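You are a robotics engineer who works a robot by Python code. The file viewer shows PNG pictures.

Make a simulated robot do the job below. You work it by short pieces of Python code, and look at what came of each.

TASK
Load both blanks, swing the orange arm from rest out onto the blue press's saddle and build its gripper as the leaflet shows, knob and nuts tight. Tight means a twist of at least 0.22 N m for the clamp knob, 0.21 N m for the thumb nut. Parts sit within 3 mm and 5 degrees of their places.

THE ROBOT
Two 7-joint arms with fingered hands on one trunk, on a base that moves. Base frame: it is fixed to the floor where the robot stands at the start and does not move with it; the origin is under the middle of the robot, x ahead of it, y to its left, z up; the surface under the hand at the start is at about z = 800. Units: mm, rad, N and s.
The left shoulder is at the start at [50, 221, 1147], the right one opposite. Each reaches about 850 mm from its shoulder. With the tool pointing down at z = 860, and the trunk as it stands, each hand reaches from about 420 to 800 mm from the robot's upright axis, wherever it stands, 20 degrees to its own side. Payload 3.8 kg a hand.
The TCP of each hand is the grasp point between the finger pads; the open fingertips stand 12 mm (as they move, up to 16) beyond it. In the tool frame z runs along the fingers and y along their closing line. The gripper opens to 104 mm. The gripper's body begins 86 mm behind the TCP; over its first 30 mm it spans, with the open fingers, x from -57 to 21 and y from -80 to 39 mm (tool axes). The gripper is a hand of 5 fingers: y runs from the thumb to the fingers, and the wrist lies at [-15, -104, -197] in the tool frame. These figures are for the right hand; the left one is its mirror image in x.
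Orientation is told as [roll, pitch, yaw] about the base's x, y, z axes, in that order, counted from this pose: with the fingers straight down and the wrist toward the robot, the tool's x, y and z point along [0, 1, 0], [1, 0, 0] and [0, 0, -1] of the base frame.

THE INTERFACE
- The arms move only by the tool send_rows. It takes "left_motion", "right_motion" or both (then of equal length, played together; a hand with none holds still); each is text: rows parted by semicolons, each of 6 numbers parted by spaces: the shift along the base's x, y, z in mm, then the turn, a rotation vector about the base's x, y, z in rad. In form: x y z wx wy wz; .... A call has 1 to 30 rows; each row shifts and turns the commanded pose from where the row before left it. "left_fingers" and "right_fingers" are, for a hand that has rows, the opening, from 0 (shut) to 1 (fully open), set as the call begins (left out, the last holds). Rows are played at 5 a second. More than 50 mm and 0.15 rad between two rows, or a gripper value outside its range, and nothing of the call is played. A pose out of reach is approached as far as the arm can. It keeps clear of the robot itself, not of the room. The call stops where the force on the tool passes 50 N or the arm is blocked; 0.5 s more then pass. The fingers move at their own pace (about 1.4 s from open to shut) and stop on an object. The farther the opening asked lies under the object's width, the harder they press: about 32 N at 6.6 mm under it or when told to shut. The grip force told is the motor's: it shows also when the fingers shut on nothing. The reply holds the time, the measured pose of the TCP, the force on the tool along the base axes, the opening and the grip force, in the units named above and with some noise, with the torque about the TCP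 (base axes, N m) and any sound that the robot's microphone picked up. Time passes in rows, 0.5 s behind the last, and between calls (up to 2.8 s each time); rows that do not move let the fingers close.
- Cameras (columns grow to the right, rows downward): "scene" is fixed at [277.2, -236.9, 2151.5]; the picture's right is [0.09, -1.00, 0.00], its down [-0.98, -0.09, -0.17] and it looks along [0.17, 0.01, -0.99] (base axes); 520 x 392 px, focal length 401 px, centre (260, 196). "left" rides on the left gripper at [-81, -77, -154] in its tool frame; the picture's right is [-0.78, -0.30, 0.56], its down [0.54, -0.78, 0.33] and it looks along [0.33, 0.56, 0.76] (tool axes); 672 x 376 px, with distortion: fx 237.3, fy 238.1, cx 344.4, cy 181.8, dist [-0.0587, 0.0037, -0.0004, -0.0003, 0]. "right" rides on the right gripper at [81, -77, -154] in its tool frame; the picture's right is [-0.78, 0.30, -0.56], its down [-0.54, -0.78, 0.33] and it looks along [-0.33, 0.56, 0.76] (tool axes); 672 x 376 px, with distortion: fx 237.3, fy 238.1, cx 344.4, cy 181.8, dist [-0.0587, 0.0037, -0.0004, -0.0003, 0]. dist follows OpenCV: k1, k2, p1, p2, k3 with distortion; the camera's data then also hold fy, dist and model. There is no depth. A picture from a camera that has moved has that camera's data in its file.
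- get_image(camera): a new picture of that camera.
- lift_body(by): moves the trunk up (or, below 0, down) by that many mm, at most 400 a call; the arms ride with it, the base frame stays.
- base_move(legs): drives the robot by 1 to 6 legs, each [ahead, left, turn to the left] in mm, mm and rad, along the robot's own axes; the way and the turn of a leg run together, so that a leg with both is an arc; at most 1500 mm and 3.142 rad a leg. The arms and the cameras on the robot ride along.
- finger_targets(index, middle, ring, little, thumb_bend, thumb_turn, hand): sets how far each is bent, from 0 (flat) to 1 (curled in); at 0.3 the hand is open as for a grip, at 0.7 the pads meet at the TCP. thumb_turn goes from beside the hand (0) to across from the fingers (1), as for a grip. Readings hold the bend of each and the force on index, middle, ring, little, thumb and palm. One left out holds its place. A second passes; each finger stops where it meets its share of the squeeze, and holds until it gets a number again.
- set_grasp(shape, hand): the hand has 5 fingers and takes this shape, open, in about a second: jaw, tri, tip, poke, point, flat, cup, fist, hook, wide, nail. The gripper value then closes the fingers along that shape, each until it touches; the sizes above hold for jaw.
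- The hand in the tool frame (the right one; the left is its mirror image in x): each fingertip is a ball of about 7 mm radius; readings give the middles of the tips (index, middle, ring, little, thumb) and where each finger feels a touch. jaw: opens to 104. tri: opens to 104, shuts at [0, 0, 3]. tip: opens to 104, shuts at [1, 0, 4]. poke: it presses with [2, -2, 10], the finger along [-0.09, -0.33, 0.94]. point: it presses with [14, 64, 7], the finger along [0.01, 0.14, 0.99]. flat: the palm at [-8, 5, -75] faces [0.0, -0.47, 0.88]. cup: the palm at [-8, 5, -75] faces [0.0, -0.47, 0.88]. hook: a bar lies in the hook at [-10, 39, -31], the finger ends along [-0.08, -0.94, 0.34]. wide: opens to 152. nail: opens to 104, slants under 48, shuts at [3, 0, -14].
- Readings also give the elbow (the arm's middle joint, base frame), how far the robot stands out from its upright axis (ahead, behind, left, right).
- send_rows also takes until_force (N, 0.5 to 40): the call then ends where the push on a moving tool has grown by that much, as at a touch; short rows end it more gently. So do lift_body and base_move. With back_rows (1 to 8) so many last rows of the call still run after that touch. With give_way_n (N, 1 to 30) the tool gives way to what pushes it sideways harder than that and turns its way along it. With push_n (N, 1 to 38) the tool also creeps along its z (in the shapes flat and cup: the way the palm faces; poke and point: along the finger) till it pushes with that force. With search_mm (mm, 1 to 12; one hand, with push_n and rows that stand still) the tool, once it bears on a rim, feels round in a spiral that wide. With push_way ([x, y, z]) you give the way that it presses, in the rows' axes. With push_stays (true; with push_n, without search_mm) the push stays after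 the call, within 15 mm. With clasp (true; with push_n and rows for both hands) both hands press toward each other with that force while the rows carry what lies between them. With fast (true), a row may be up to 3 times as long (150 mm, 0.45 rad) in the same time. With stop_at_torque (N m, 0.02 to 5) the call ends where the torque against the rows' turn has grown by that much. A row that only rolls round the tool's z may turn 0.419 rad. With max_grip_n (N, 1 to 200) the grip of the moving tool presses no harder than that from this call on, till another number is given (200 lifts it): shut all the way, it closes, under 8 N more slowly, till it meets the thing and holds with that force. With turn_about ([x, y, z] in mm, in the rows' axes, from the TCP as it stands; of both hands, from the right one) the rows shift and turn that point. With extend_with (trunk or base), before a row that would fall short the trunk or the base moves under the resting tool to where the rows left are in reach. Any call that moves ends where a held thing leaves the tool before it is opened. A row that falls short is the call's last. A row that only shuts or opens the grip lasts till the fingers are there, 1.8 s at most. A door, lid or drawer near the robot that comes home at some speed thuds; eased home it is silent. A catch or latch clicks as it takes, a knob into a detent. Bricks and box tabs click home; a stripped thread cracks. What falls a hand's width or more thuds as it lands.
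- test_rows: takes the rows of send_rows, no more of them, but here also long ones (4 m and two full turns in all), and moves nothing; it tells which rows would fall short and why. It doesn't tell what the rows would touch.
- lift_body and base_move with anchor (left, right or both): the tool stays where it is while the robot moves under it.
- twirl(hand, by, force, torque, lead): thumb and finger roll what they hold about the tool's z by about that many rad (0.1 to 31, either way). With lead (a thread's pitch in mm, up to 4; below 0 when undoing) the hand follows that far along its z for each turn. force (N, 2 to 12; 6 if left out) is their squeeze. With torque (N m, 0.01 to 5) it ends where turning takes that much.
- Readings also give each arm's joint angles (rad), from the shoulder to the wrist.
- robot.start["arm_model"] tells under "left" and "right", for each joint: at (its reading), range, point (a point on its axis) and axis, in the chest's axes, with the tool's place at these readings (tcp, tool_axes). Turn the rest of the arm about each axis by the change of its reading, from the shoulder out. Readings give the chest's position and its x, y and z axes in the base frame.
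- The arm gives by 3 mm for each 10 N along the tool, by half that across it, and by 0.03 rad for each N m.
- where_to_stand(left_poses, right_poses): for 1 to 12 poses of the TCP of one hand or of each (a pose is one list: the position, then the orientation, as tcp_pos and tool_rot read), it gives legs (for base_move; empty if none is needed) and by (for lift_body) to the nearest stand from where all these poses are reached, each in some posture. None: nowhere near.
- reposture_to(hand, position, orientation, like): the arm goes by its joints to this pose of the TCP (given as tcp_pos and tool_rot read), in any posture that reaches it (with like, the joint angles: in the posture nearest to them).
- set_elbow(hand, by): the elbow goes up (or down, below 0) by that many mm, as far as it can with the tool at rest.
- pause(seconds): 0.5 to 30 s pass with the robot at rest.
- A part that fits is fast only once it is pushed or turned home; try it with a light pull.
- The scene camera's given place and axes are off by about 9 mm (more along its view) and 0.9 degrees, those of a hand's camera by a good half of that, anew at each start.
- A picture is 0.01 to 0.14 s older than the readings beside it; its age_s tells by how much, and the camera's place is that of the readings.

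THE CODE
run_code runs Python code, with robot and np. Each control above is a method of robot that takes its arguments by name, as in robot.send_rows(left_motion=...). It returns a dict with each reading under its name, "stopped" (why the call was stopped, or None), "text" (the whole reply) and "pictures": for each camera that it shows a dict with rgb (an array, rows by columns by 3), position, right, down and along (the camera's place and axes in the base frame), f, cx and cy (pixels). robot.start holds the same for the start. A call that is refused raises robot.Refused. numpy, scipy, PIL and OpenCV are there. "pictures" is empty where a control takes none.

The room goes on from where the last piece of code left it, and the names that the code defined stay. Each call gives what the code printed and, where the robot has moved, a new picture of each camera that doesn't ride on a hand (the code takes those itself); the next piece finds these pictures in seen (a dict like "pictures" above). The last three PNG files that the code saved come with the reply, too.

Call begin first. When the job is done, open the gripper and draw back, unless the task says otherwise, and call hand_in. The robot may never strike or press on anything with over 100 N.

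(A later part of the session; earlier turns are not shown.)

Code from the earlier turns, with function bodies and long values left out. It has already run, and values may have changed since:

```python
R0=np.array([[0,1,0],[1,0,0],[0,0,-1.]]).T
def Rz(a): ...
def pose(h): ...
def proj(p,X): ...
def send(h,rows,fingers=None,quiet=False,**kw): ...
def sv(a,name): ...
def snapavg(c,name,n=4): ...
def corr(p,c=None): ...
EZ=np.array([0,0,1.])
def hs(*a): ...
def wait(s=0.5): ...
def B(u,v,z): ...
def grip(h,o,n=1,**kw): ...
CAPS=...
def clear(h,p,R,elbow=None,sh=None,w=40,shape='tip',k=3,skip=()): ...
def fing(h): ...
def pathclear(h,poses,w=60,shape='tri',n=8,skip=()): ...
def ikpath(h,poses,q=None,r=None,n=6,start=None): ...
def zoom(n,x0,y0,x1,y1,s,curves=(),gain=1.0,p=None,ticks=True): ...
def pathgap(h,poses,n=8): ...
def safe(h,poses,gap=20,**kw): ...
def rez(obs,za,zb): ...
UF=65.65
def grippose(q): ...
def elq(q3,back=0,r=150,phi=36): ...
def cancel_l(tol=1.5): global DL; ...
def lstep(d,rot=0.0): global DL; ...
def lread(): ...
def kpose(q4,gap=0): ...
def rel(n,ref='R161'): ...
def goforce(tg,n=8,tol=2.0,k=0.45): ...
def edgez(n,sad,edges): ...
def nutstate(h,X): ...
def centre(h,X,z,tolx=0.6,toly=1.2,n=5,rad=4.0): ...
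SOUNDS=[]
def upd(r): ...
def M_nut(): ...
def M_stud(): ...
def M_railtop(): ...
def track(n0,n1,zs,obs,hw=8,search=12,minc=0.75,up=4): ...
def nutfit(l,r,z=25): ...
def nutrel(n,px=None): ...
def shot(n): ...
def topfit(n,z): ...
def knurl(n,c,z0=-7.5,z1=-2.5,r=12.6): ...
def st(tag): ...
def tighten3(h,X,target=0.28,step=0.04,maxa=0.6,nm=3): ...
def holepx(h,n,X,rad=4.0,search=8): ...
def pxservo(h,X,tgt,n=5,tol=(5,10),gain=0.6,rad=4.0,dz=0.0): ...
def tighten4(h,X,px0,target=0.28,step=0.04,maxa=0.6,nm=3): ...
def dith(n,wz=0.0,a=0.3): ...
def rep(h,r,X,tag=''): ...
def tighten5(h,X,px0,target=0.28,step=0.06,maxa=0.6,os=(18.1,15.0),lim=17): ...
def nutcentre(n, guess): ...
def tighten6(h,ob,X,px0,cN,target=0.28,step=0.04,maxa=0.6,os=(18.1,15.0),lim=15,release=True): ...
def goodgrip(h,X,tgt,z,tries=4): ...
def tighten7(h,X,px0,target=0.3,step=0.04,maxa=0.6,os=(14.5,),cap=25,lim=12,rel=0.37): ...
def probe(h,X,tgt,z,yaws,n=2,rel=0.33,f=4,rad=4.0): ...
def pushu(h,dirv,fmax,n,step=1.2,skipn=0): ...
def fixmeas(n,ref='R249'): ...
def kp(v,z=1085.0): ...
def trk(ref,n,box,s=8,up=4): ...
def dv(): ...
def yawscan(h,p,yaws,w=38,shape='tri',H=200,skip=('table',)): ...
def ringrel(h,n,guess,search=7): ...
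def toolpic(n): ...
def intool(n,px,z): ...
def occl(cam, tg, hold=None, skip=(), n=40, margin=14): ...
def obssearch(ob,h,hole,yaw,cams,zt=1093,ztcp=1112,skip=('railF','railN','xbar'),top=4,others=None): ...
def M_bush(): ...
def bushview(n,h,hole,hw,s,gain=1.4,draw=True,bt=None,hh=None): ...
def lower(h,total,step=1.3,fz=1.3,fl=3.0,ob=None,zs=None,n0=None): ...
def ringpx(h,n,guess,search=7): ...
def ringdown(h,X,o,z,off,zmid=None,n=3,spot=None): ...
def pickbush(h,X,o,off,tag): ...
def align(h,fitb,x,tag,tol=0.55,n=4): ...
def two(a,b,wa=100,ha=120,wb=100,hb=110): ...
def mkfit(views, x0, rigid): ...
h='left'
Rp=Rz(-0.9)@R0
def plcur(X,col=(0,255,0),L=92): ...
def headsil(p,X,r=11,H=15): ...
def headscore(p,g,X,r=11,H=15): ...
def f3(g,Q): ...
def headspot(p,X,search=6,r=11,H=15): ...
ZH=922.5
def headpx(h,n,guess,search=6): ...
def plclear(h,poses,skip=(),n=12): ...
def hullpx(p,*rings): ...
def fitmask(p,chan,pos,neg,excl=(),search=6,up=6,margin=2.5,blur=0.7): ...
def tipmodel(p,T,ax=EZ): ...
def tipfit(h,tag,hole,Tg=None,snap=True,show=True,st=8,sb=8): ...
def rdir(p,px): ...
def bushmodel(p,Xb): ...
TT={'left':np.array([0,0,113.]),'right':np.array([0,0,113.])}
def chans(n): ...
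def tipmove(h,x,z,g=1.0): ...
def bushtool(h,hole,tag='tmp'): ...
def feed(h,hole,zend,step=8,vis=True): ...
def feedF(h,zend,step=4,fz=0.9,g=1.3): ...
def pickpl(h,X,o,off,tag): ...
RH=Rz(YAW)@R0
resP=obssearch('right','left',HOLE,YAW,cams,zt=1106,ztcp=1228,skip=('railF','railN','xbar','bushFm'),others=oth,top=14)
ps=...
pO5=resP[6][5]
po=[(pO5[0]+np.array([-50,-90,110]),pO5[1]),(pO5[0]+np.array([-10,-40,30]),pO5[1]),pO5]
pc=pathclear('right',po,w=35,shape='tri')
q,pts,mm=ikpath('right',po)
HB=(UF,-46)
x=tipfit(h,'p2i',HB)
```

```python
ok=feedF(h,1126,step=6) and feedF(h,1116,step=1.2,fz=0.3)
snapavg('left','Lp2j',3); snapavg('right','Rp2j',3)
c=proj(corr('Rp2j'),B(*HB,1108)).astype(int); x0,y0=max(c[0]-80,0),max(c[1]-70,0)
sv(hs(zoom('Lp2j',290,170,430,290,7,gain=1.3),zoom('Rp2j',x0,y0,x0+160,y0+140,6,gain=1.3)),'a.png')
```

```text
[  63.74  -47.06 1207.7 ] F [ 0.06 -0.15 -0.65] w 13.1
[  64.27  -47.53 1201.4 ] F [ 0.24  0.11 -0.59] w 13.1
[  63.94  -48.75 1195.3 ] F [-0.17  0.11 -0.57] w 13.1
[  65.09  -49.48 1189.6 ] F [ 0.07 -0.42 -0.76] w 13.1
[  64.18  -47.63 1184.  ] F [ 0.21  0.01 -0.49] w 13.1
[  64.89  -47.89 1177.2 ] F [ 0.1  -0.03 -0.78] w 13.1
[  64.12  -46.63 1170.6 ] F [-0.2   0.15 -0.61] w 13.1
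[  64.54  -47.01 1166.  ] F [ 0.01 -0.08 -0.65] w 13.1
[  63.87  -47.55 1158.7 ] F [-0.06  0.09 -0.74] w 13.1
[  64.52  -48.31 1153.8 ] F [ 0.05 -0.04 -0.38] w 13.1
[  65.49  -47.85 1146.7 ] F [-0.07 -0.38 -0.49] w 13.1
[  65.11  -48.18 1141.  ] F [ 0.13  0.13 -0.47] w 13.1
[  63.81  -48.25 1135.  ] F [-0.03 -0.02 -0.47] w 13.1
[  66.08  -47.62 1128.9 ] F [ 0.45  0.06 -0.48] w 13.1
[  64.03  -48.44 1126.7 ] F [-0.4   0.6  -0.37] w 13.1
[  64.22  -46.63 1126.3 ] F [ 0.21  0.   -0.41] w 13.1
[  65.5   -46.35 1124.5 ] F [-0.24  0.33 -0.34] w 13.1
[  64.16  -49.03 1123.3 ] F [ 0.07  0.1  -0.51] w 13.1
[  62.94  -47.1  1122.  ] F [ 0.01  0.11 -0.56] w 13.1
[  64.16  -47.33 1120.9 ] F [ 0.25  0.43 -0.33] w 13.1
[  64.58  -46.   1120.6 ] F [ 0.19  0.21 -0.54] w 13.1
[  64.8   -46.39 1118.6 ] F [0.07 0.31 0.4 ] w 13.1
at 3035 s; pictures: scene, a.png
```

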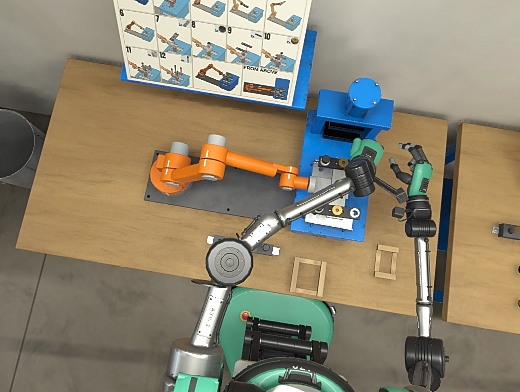

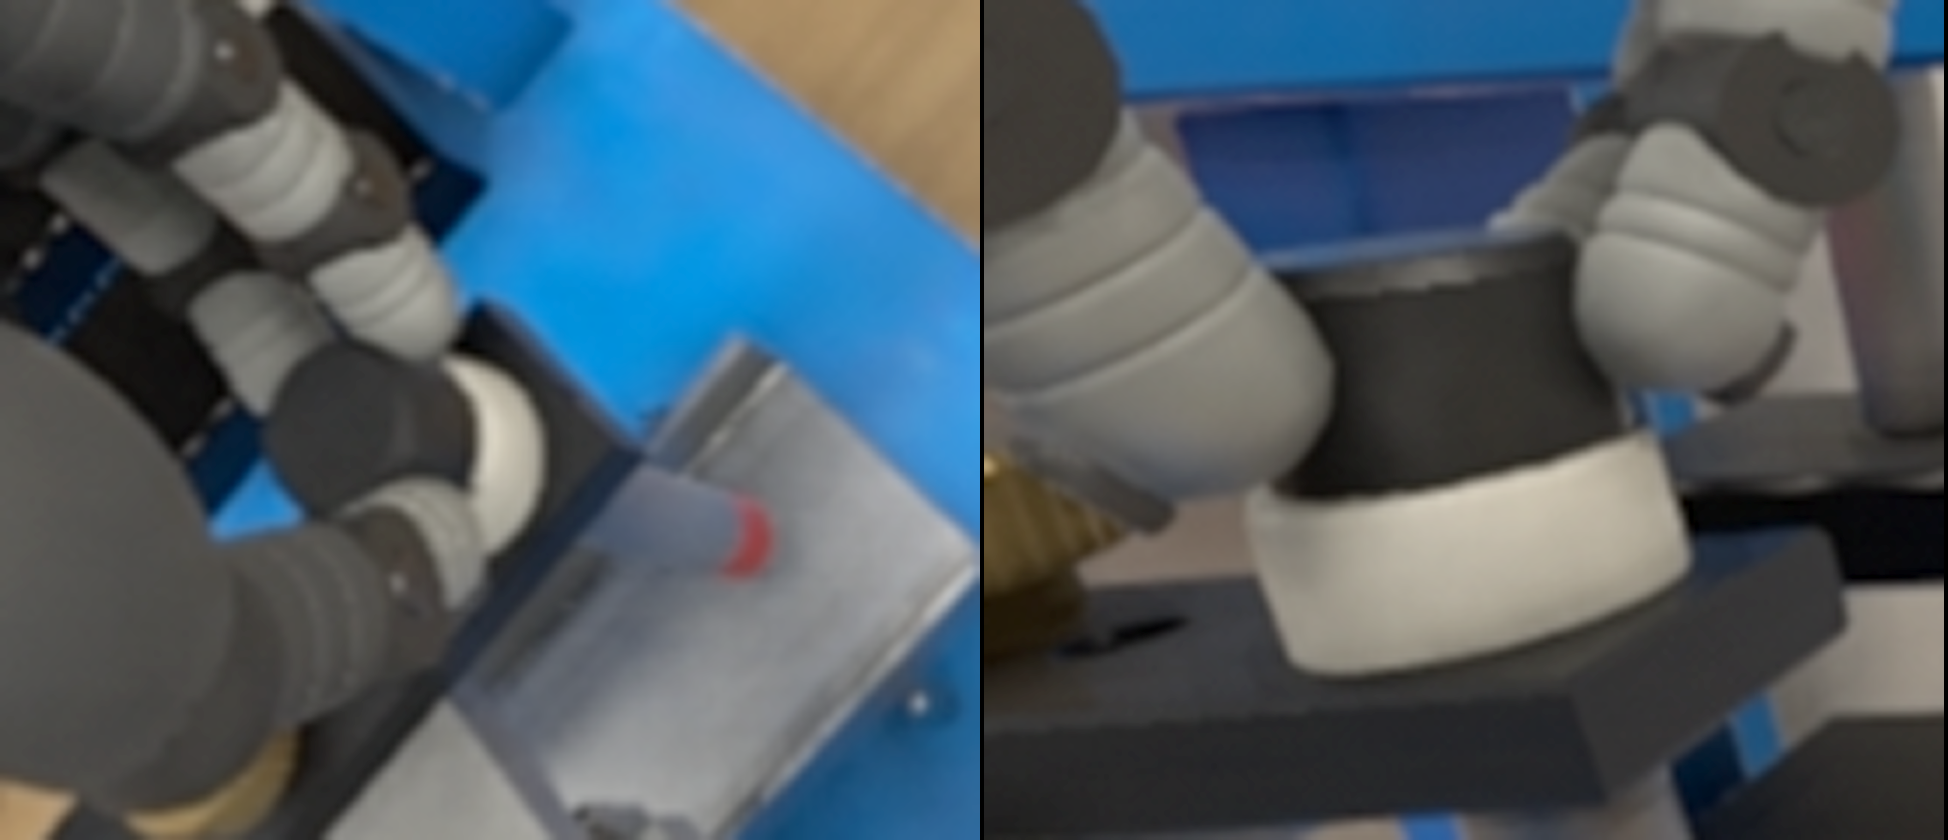

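```python
grip(h,0.2,n=3); grip(h,0.33,n=3); wait(0.5); fing(h)
send(h,[np.r_[0,0,6,0,0,0]]*8,until_force=3,quiet=True); wait(0.6)
CAPS['plFm']=(np.array([UF,-46,1000.]),np.array([UF,-46,1108.]),11.5)
snapavg('left','Lp2k',3); snapavg('right','Rp2k',3)
sv(hs(zoom('Lp2k',310,160,450,280,7,gain=1.3),zoom('Rp2k',x0,y0,x0+160,y0+140,6,gain=1.3)),'b.png'); print(SOUNDS)
t,R=pose(h); N=B(-186,169.2,ZH)
ps=[(t+EZ*40,R),(B(-60,40,1215),RH),(B(-195,175,1200),Rp),(np.r_[N[:2],1040],Rp),(np.r_[N[:2],965],Rp)]
pc=pathclear(h,ps,w=40,shape='tri',skip=('table',)); print(ikpath(h,ps)[2],pc,pathgap(h,ps)); assert min(c[0] for c in pc)>25
grip(h,0.37,n=1)
safe(h,ps,w=40,shape='tri',minc=15,skip=('table',)); wait(0.6)
X,o=headpx(h,'Lp3a',N,7)
sv(zoom('Lp3a',240,100,450,290,5,plcur(X),gain=1.6),'a.png')
print(clear(h,np.r_[N[:2],919],Rp,w=40,shape='tri',skip=('table','plg3')))
```

```text
left w 32.6 g 0.1 ff [0.1, 0.1, 0.1, 0.0, 0.0, 0.1] tips [[-9.1, 24.0, 4.2], [8.9, 23.2, 4.3], [0.1, -25.0, 2.4]] F [-0.05, -0.26, -0.24] M [-0.01, 0.03, -0.02]
[]
0.14712704744096694 [(46, 'cyl', 'knuckle'), (48, 'cyl', 'finger'), (94, 'plNp', 'finger'), (97, 'bed', 'finger'), (43, 'bed', 'finger')] (113, 'thumb', 'cam')
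hand gap (113, 'thumb', 'cam')
left [ 566.2 -498.5 1207.9] elbow [267.8, -193.3, 1366.7] [(50, 'cyl', 'finger'), (84, 'frame', 'finger')]
left [ 452.1 -405.2 1216.3] elbow [254.8, -45.2, 1392.0] [(108, 'plNp', 'thumb'), (109, 'knob', 'finger')]
left [ 321.3 -262.3 1197.4] elbow [127.2, 121.8, 1344.9] [(157, 'plNp', 'finger'), (162, 'railN', 'finger')]
left [ 330.4 -269.4 1040.4] elbow [142.2, 113.9, 1300.3] [(97, 'bed', 'finger'), (99, 'railN', 'finger')]
left [ 332.3 -268.6  965. ] elbow [149.7, 105.4, 1276.1] [(42, 'bed', 'finger'), (53, 'plg3', 'finger')]
Lp3a score 85 head [-186.5   169.06  922.5 ] in tool [-0.08 -0.14 43.  ] t [-186.51  169.3   965.5 ]
[(38, 'bed', 'finger'), (54, 'body', 'finger'), (87, 'blankA', 'finger')]
at 3050 s; pictures: scene, b.png, a.png
```

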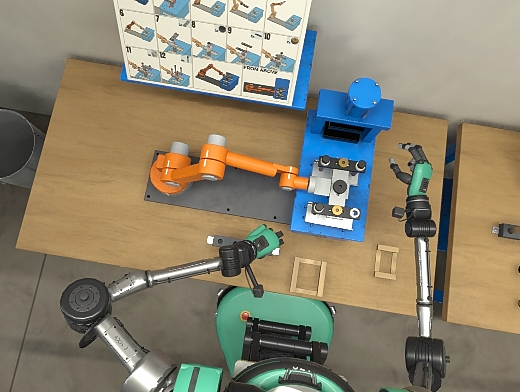

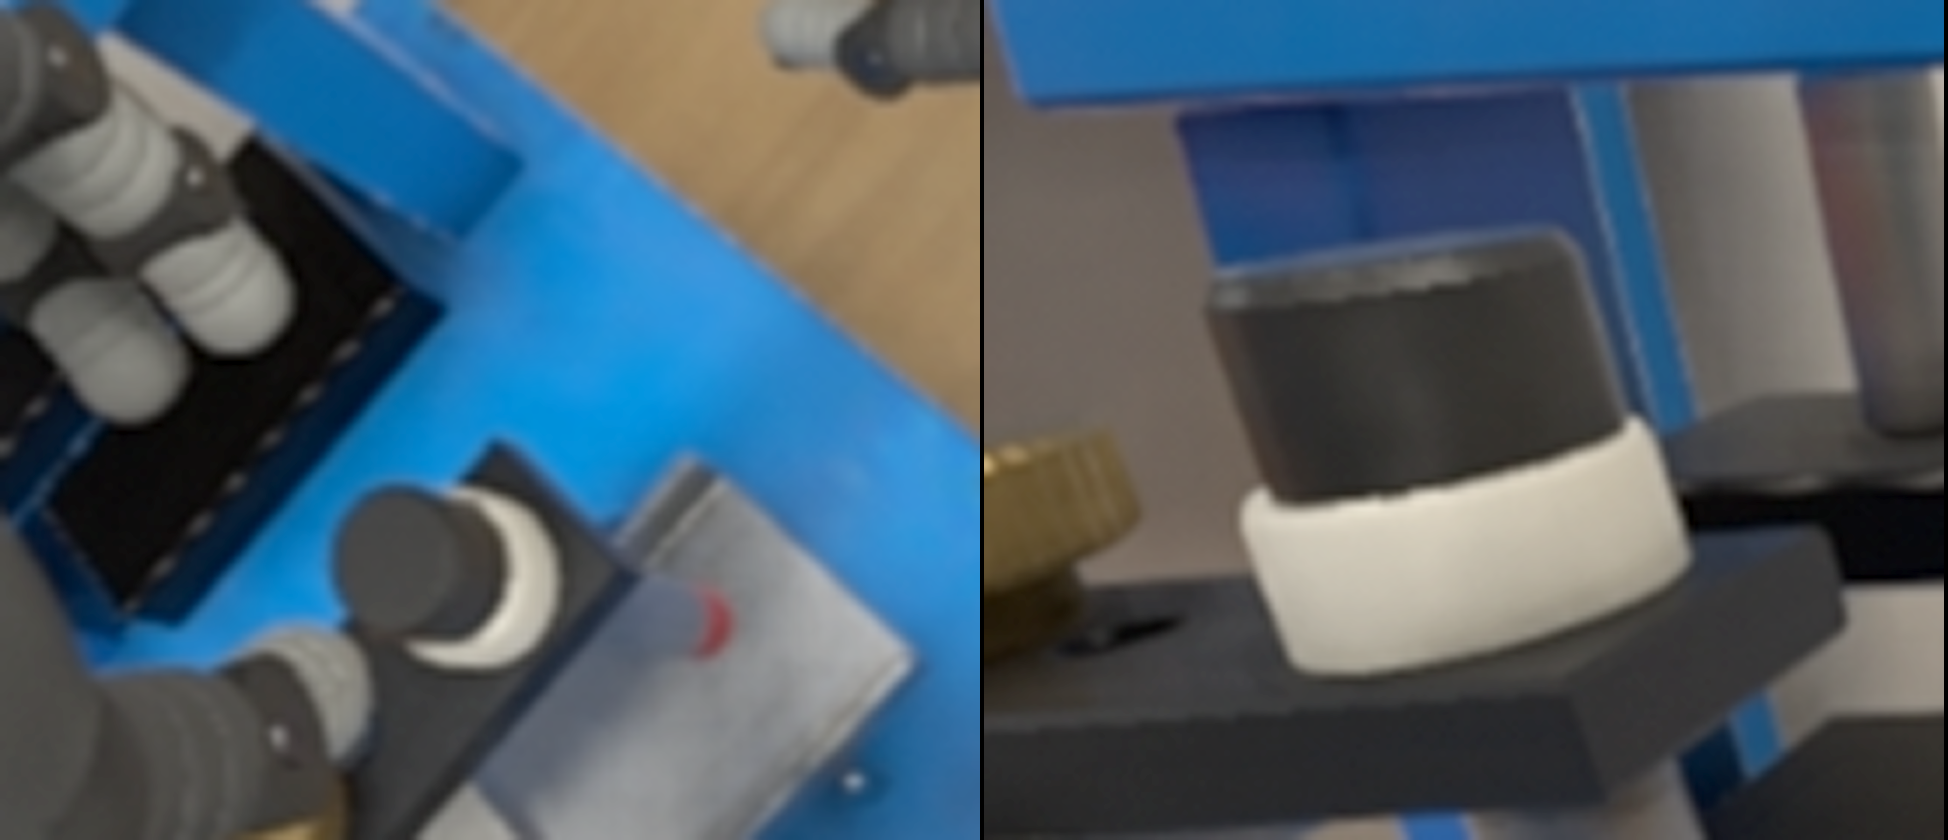

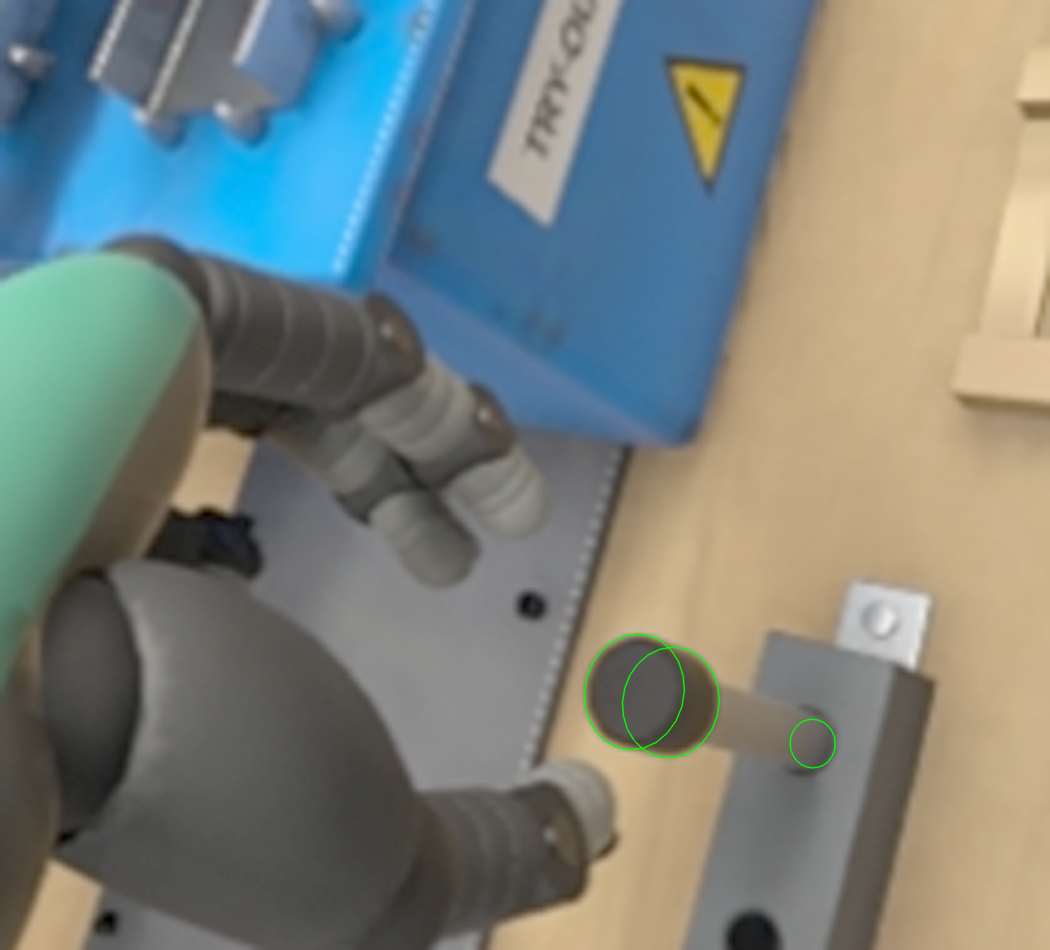

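```python
pickpl(h,X,o,(0.5,0.0),'Lp3'); del CAPS['plg3']
HOLE=(-UF,-46); YAW=-0.4; RH=Rz(YAW)@R0
cams=[(HOLE[0]+d*np.cos(a),HOLE[1]+d*np.sin(a),z) for d in (110,140) for a in np.radians([-70,-90,-105,-120,-135]) for z in (1130,1150)]
cams=[tuple(np.round(c).tolist()) for c in cams]
oth=[(B(*HOLE,z),RH) for z in (1112,1150,1190,1230,1260)]
resP=obssearch('right','left',HOLE,YAW,cams,zt=1106,ztcp=1228,skip=('railF','railN','xbar','bushNm'),others=oth,top=14)
t,R=pose(h)
ps=[(np.r_[t[:2],1040],R),(np.r_[t[:2]+[-5,0],1262],R),(B(-130,20,1265),RH),(B(HOLE[0],HOLE[1],1258),RH)]
print(ikpath(h,ps)[2],pathclear(h,ps,w=25,shape='tri'),plclear(h,ps))
```

```text
tmp score 78 head [-186.23  169.62  922.5 ] in tool [ 0.68  0.38 17.4 ] t [-185.96  170.24  939.9 ]
tmp score 80 head [-186.27  168.52  922.5 ] in tool [-1.2  -1.16 -5.2 ] t [-185.89  169.04  917.3 ]
tmp score 81 head [-185.76  170.2   922.5 ] in tool [ 0.41  0.17 -2.6 ] t [-186.05  168.43  919.9 ]
left w 15.0 g 6.7 ff [3.5, 3.7, 0.0, 0.0, 6.4, 0.0] tips [[-9.3, 13.3, 3.9], [7.4, 13.1, 3.2], [-0.2, -17.6, 3.4]] F [-0.19, -0.25, 0.35] M [-0.05, -0.04, 0.0] left_touch=[[-5.6, 8.6, 3.9], [4.9, 9.4, 4.3], None, None, [-0.7, -10.4, 3.4]]
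None
left w 13.5 g 7.0 ff [2.2, 4.2, 0.0, 0.0, 6.3, 0.0] tips [[-9.3, 13.3, 3.9], [9.3, 12.8, 3.8], [1.1, -15.4, 3.2]] F [0.11, -0.31, -0.76] M [0.02, -0.02, 0.01] left_touch=[[-7.2, 9.1, 3.5], [6.0, 9.6, 4.6], None, None, [-0.6, -11.1, 3.0]]
Lp3e score 56 head [-187.54  167.26  980.1 ] in tool [ 0.21  0.31 -2.6 ] t [-186.82  169.58  977.5 ]
(112, (-28.0, -149.0, 1130.0), (46.9, 'nutN'), (46, 'body', 'finger'), 55) [-163.96  -49.81 1041.23] [-0.8   1.25 -2.12]
(112, (-94.0, -152.0, 1130.0), (47.2, 'nutN'), (64, 'bed', 'palm'), 70) [-193.42    1.71 1078.09] [2.38 1.2  0.96]
(112, (-143.0, -124.0, 1130.0), (44.5, 'nutN'), (67, 'bed', 'thumb'), 70) [  23.91 -141.02 1040.23] [ 0.81 -0.62 -0.5 ]
(113, (-66.0, -156.0, 1130.0), (47.5, 'nutN'), (72, 'bed', 'palm'), 65) [-187.55  -33.59 1049.7 ] [-0.95  1.26 -2.43]
(113, (-121.0, -141.0, 1130.0), (46.1, 'nutN'), (50, 'railF', 'thumb'), 62) [  66.1  -107.48 1121.3 ] [ 0.32 -1.1   0.26]
(118, (-66.0, -156.0, 1150.0), (47.5, 'nutN'), (44, 'blankA', 'finger'), 67) [-189.59  -56.44 1045.04] [1.53 1.17 0.51]
(118, (-94.0, -152.0, 1150.0), (47.1, 'nutN'), (39, 'body', 'thumb'), 78) [  18.95 -106.67 1003.74] [ 0.76 -0.22 -0.07]
(118, (-121.0, -141.0, 1150.0), (46.1, 'nutN'), (59, 'bed', 'thumb'), 71) [  21.05 -129.87 1023.89] [ 0.7  -0.4  -0.25]
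(118, (-143.0, -124.0, 1150.0), (44.6, 'nutN'), (82, 'bed', 'thumb'), 64) [  13.96 -152.77 1046.35] [ 0.62 -0.57 -0.39]
(142, (-66.0, -186.0, 1130.0), (47.5, 'nutN'), (36, 'plFm', 'thumb'), 40) [  59.35  -53.2  1183.45] [-0.74 -1.24  1.86]
(142, (-102.0, -181.0, 1130.0), (47.1, 'nutN'), (67, 'bed', 'palm'), 89) [-200.09  -25.7  1080.33] [2.35 1.15 0.94]
(142, (-136.0, -167.0, 1130.0), (46.1, 'nutN'), (56, 'bed', 'thumb'), 103) [  17.36 -134.15 1022.26] [ 0.92 -0.45 -0.34]
(142, (-165.0, -145.0, 1130.0), (44.4, 'nutN'), (81, 'bed', 'thumb'), 99) [   4.55 -160.16 1044.99] [ 0.87 -0.63 -0.54]
(147, (-18.0, -178.0, 1150.0), (46.9, 'nutN'), (28, 'bed', 'finger'), 84) [-151.04 -121.21 1026.39] [1.41 0.94 0.84]
0.1477619088589046 [(66, 'bed', 'finger'), (101, 'bed', 'finger'), (153, 'plNp', 'finger'), (153, 'plNp', 'finger')] [(18, 'rack'), (79, 'bed'), (61, 'plNp'), (26, 'bushNm')]
at 3065 s; pictures: scene, a.png
```

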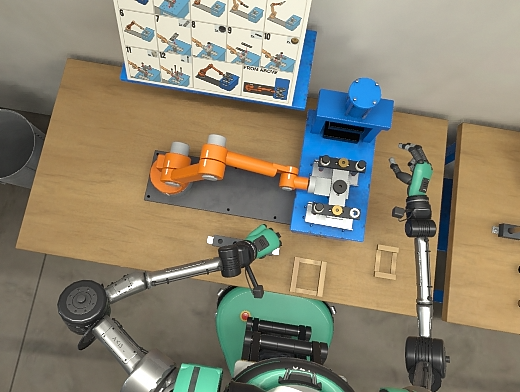

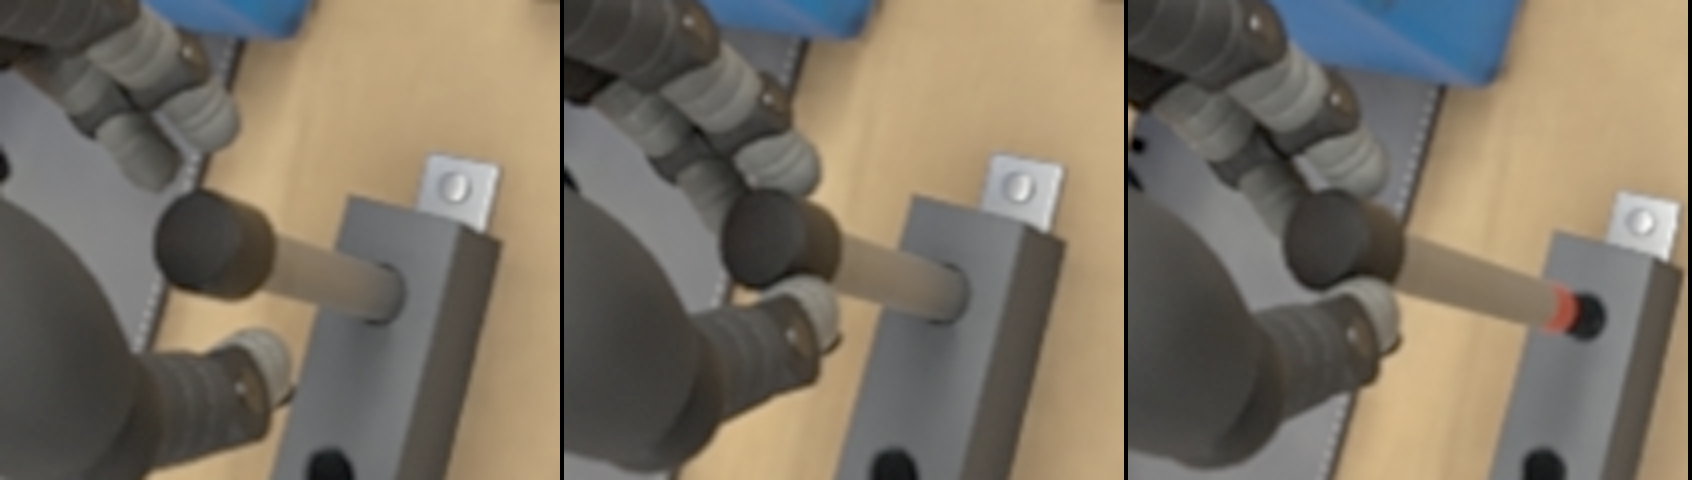

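```python
pO6=resP[12][5]; po=[pO6]
pc=pathclear('right',po,w=35,shape='tri'); q,pts,mm=ikpath('right',po); print(mm,pc,pathgap('right',po),clear('right',*pO6,pts[3],pts[1],w=35,shape='tri'),pts[3])
assert min(c[0] for c in pc)>25
safe('right',po,w=35,shape='tri',minc=15)
safe(h,ps,w=25,shape='tri',minc=15); wait(0.7); fing(h)
HB=(-UF,-46)
x=tipfit(h,'p3g',HB,show=False)
assert 25<x[2]<50 and np.abs(x[:2]).max()<8
tipmove(h,x,21); x=tipfit(h,'p3h',HB,show=False)
tipmove(h,x,8.5,0.8); x=tipfit(h,'p3h',HB)
```

```text
0.6275503108542924 [(70, 'railN', 'cam')] (263, 'finger', 'cam') [(82, 'bed', 'thumb'), (84, 'body', 'thumb'), (86, 'blankA', 'thumb')] [ -38.98 -690.38 1047.67]
hand gap (263, 'finger', 'cam')
right [ 501.4 -608.1 1045.4] elbow [-41.9, -687.4, 1048.4] [(82, 'bed', 'thumb'), (84, 'body', 'thumb')]
hand gap (163, 'thumb', 'cam')
left [ 330.2 -268.2 1040.2] elbow [136.4, 116.3, 1300.4] [(101, 'o_wr', 'knuckle'), (102, 'bed', 'finger')]
left [ 325.4 -268.4 1262.1] elbow [139.6, 110.2, 1371.2] [(199, 'plNp', 'finger'), (210, 'bushNp', 'finger')]
left [ 378.7 -420.3 1264.3] elbow [240.8, -43.8, 1437.1] [(153, 'plNp', 'finger'), (161, 'nutN', 'finger')]
left [ 438.4 -490.9 1259.8] elbow [259.9, -117.1, 1426.7] [(158, 'knob', 'finger'), (159, 'bushNm', 'finger')]
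left w 12.8 g 6.6 ff [3.1, 3.9, 0.0, 0.0, 6.4, 0.0] tips [[-8.6, 13.3, 3.5], [9.3, 12.8, 3.8], [-0.3, -17.5, 3.1]] F [0.07, -0.01, -0.22] M [-0.03, -0.03, -0.02] left_touch=[[-7.0, 9.2, 4.2], [6.0, 9.4, 4.4], None, None, [-1.3, -10.8, 3.6]]
tip offset [ 0.77 -0.34 40.72] miss [0.4  0.08] scores [0.93, 0.89, 0.83, 0.76] tcp [ -66.26  -45.86 1257.5 ]
tip offset [ 1.85 -0.18 19.15] miss [0.1  0.02] scores [0.96, 0.89, 0.85, 0.77] tcp [ -65.75  -46.03 1238.6 ]
tip offset [ 0.29 -0.03  8.33] miss [0.06 0.01] scores [0.95, 0.92, 0.89, 0.77] tcp [ -68.26  -46.08 1226.7 ]
at 3078 s; pictures: scene, a.png
```

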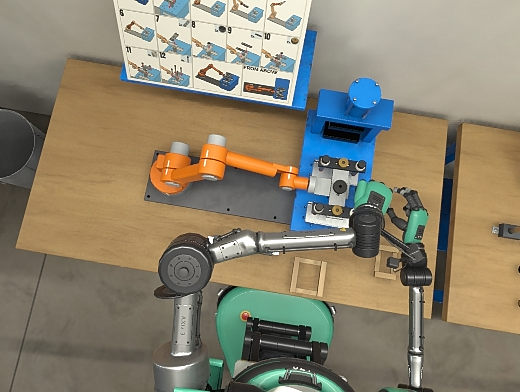

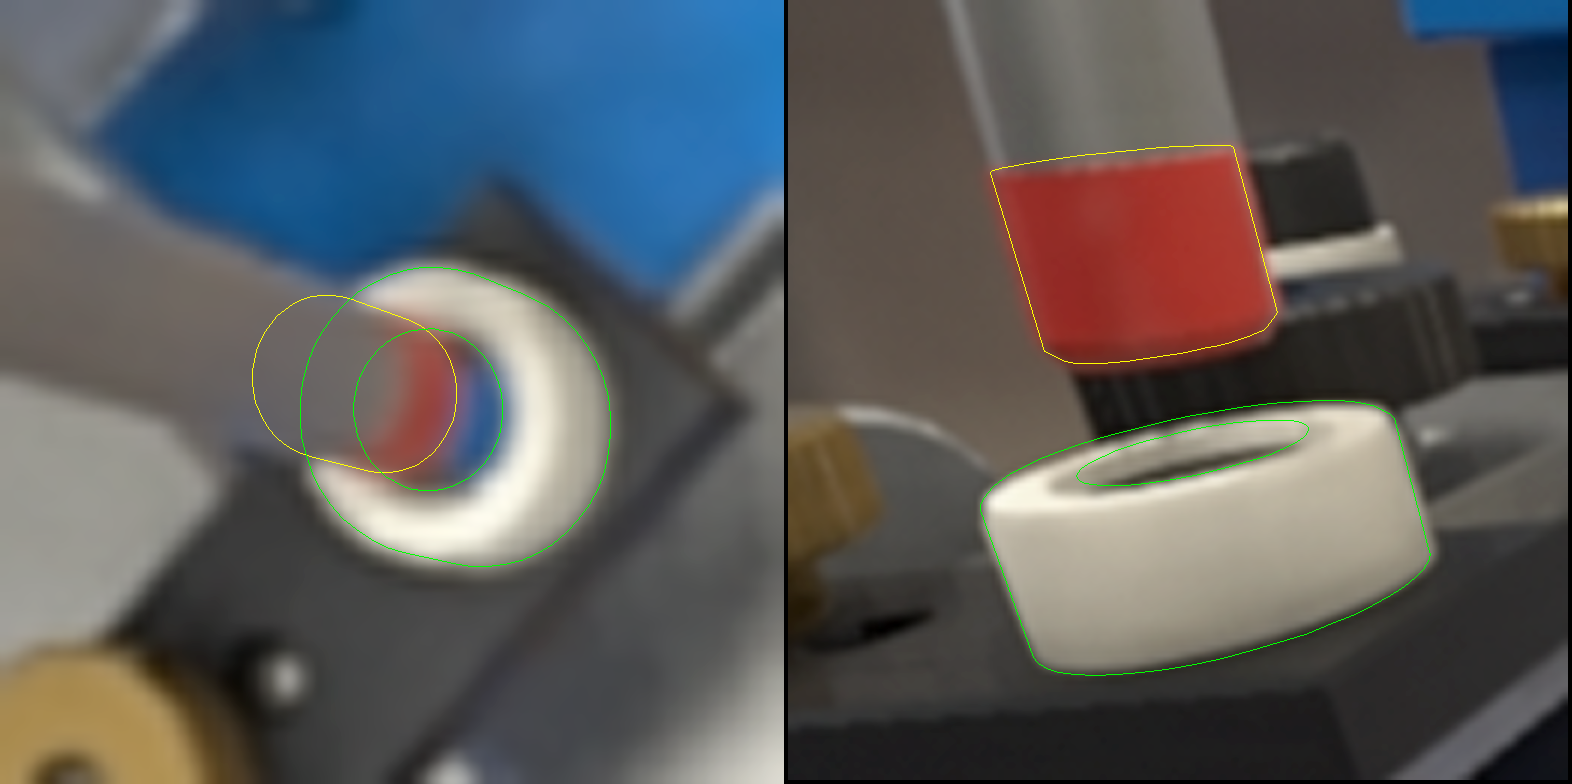

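```python
tipmove(h,x,3.5,0.8); x=tipfit(h,'p3h',HB,show=False)
if np.abs(x[:2]).max()>0.7: tipmove(h,x,3.0,0.7); x=tipfit(h,'p3h',HB,show=False)
ok,d=lower(h,x[2]+7,step=1.75,fz=0.9,fl=1.5)
x=tipfit(h,'p3i',HB)
if ok and x[2]<0:
    ok=feedF(h,1125,step=6) and feedF(h,1115,step=1.2,fz=0.3)
    snapavg('left','Lp3j',3); snapavg('right','Rp3j',3)
    c=proj(corr('Rp3j'),B(*HB,1108)).astype(int); x0,y0=max(c[0]-80,0),max(c[1]-70,0)
    sv(hs(zoom('Lp3j',290,170,430,290,7,gain=1.3),zoom('Rp3j',x0,y0,x0+160,y0+140,6,gain=1.3)),'b.png')
```

```text
tip offset [-0.35 -0.28  4.11] miss [0.03 0.01] scores [0.96, 0.96, 0.91, 0.78] tcp [ -67.17  -44.11 1223.4 ]
down 1.8 [ -67.07  -45.81 1222.3 ] F [-0.21 -0.06 -0.43] w 14.2
down 3.5 [ -67.73  -46.45 1218.9 ] F [ 0.18 -0.17 -0.79] w 14.3
down 5.2 [ -67.76  -47.66 1216.7 ] F [ 0.07 -0.12 -0.37] w 14.3
down 7.0 [ -68.14  -46.38 1216.8 ] F [ 0.11 -0.3  -0.56] w 13.2
down 8.8 [ -68.17  -45.78 1214.4 ] F [ 0.33  0.11 -0.49] w 13.2
down 10.5 [ -67.9   -45.26 1212.8 ] F [ 0.17 -0.11 -0.84] w 13.2
down 11.1 [ -66.94  -44.7  1212.1 ] F [ 0.48 -0.27 -0.13] w 13.2
tip offset [-0.86  0.24 -6.48] miss [0.29 0.07] scores [0.96, 0.97, 0.48, 0.78] tcp [ -66.94  -44.7  1212.1 ]
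[ -69.48  -45.66 1205.4 ] F [-0.02  0.08 -0.3 ] w 14.7
[ -68.68  -45.71 1199.8 ] F [ 0.36 -0.22 -0.64] w 14.7
[ -68.64  -46.41 1194.2 ] F [ 0.48  0.2  -0.35] w 14.8
[ -67.08  -45.61 1187.9 ] F [ 0.07 -0.18 -0.55] w 15.0
[ -68.73  -44.91 1182.2 ] F [ 0.04  0.28 -0.53] w 14.1
[ -67.93  -44.86 1175.5 ] F [ 0.16  0.15 -0.74] w 13.5
[ -68.25  -44.58 1169.2 ] F [ 0.78 -0.64 -0.49] w 13.5
[ -67.64  -47.95 1162.9 ] F [-0.11 -0.04 -0.83] w 13.5
[ -67.33  -46.43 1157.9 ] F [-0.17 -0.1  -0.29] w 13.2
[ -65.87  -45.74 1151.5 ] F [-0.04 -0.15 -0.68] w 13.2
[ -67.19  -47.22 1145.9 ] F [ 0.14  0.08 -0.54] w 14.7
[ -66.36  -45.87 1139.8 ] F [ 0.37  0.19 -0.82] w 14.0
[ -67.05  -46.21 1133.8 ] F [-0.08  0.23 -1.02] w 14.0
[ -65.9   -46.94 1127.4 ] F [ 0.15  0.23 -0.35] w 14.0
[ -66.56  -45.98 1124.2 ] F [ 0.13  0.57 -0.55] w 14.0
[ -66.88  -47.3  1123.4 ] F [ 0.06  0.58 -0.52] w 14.0
[ -67.62  -45.04 1122.8 ] F [ 0.53  0.06 -0.46] w 13.7
[ -67.52  -45.04 1122.2 ] F [-0.02  0.07 -0.22] w 13.1
[ -67.03  -44.81 1120.7 ] F [ 0.49  0.15 -0.57] w 13.1
[ -66.58  -43.98 1120.5 ] F [ 0.14  0.15 -0.79] w 13.1
[ -66.64  -44.58 1118.7 ] F [ 0.22  0.19 -0.54] w 13.1
[ -67.11  -45.21 1117.6 ] F [-0.03  0.37  0.68] w 13.1
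at 3114 s; pictures: scene, a.png, b.png
```

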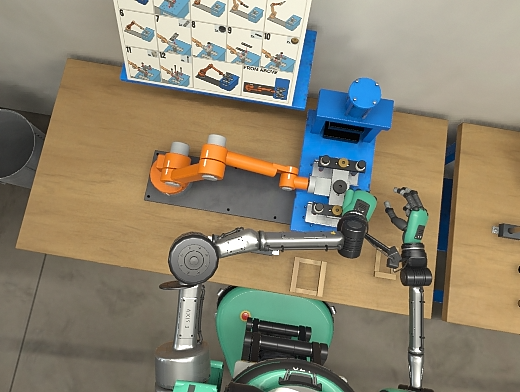

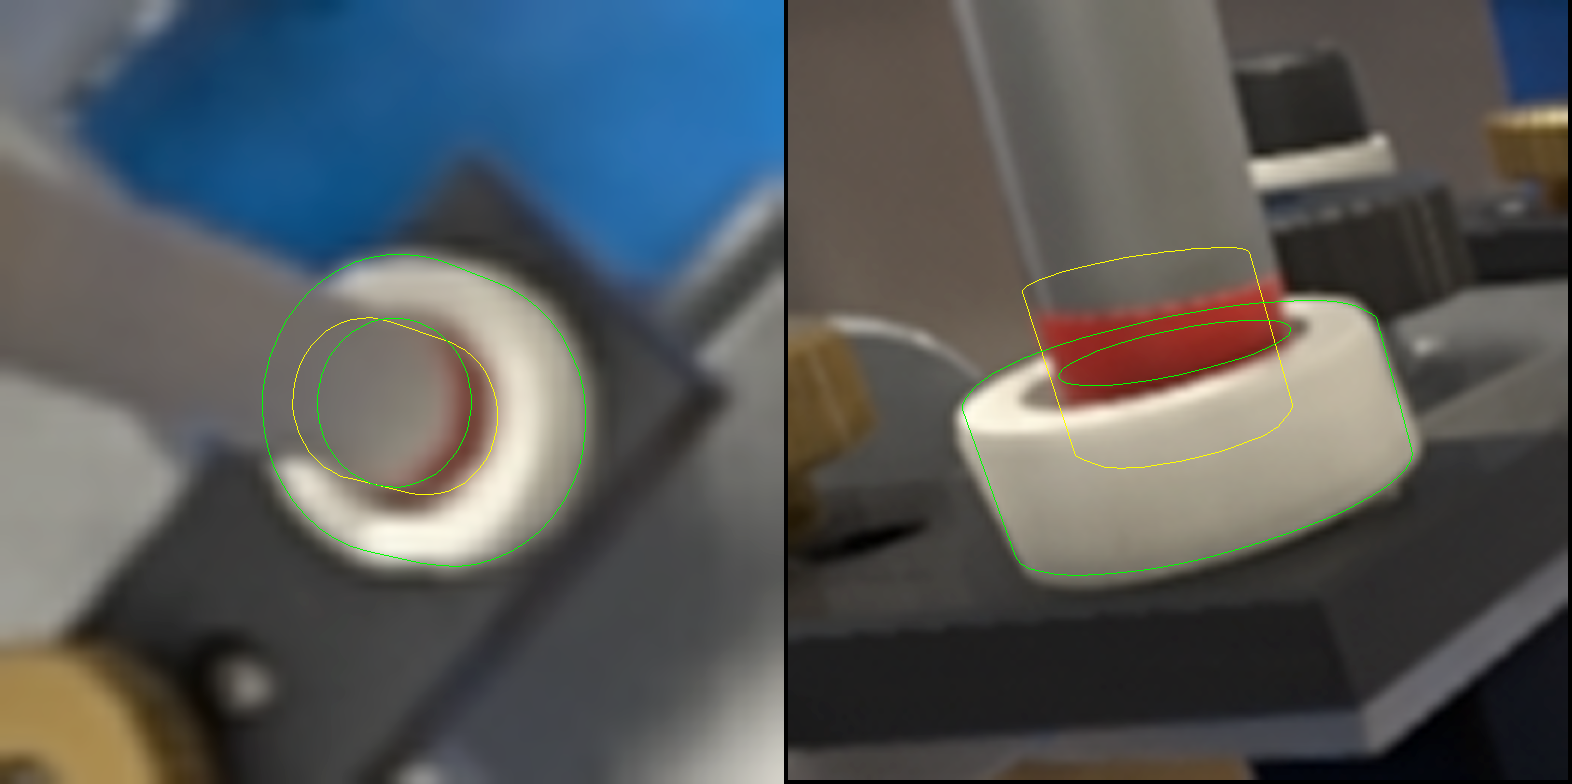

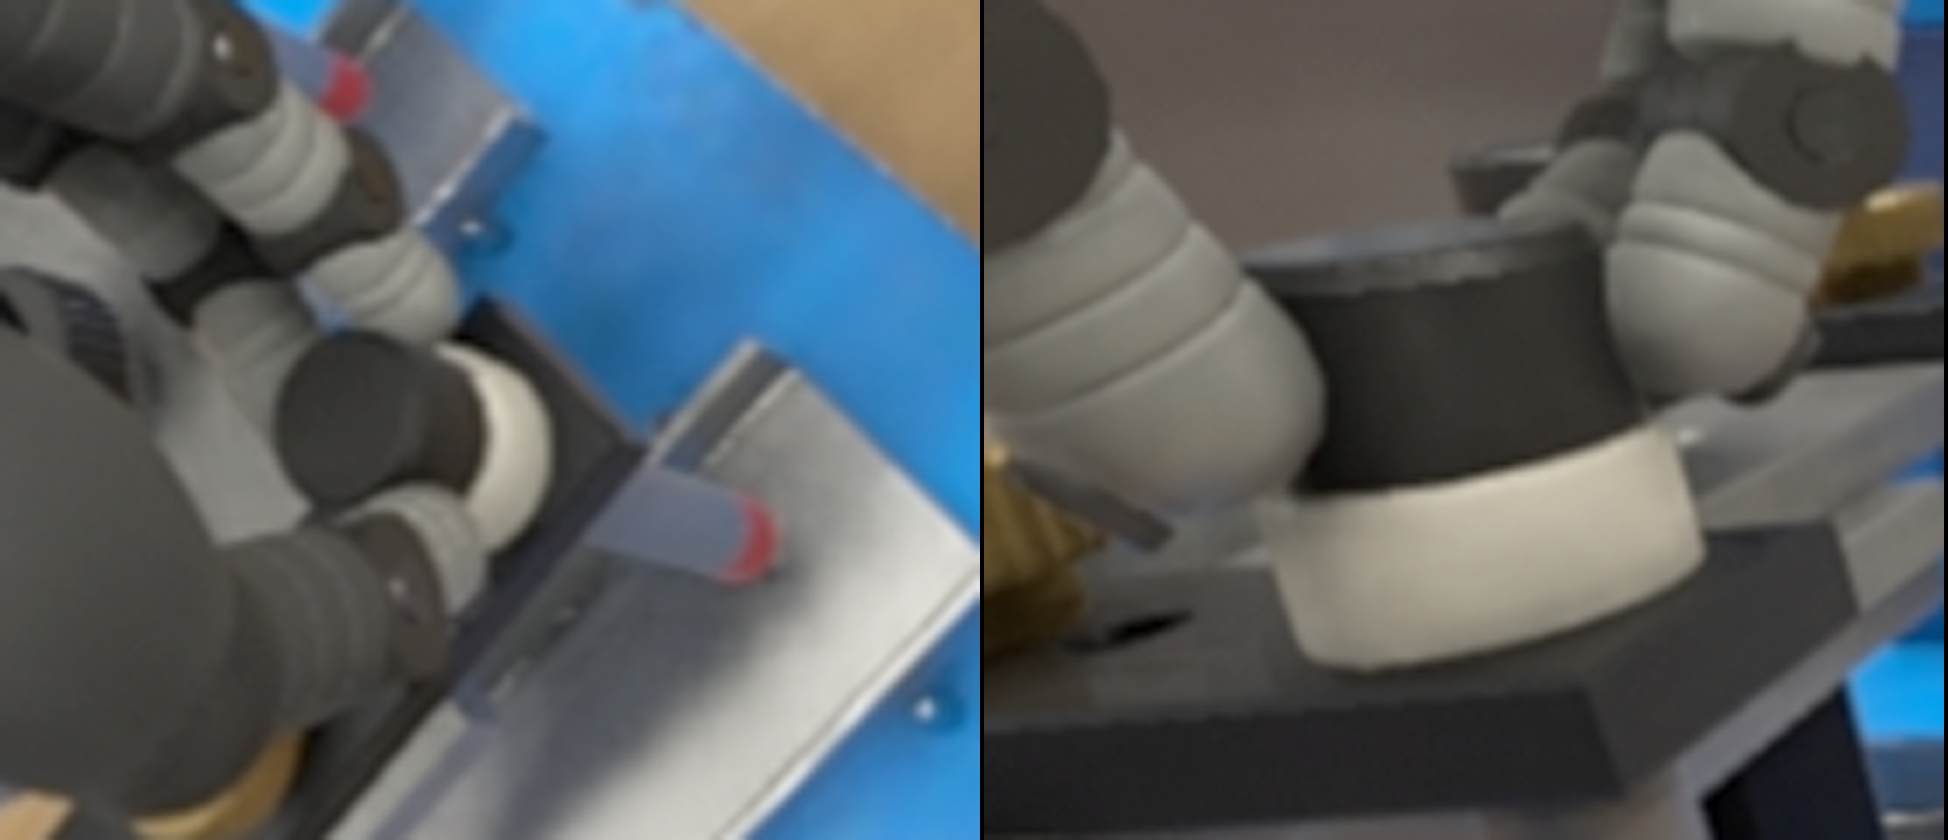

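```python
grip(h,0.2,n=3); grip(h,0.33,n=3); wait(0.5); fing(h)
send(h,[np.r_[0,0,6,0,0,0]]*10,until_force=3,quiet=True); wait(0.6)
CAPS['plNm']=(np.array([-UF,-46,1000.]),np.array([-UF,-46,1108.]),11.5)
snapavg('left','Lp3k',3); snapavg('right','Rp3k',3); print(SOUNDS)
sv(zoom('Lp3k',200,100,560,376,4,gain=1.2,ticks=False),'a.png'); sv(zoom('Rp3k',0,0,400,376,3,gain=1.2,ticks=False),'b.png')
```

```text
left w 29.7 g 0.1 ff [0.0, 0.0, 0.0, 0.0, 0.0, 0.1] tips [[-8.7, 24.3, 3.8], [8.7, 24.1, 4.1], [-0.3, -25.9, 3.3]] F [0.26, -0.27, 0.32] M [-0.01, -0.02, -0.01]
[]
at 3125 s; pictures: scene, a.png, b.png
```

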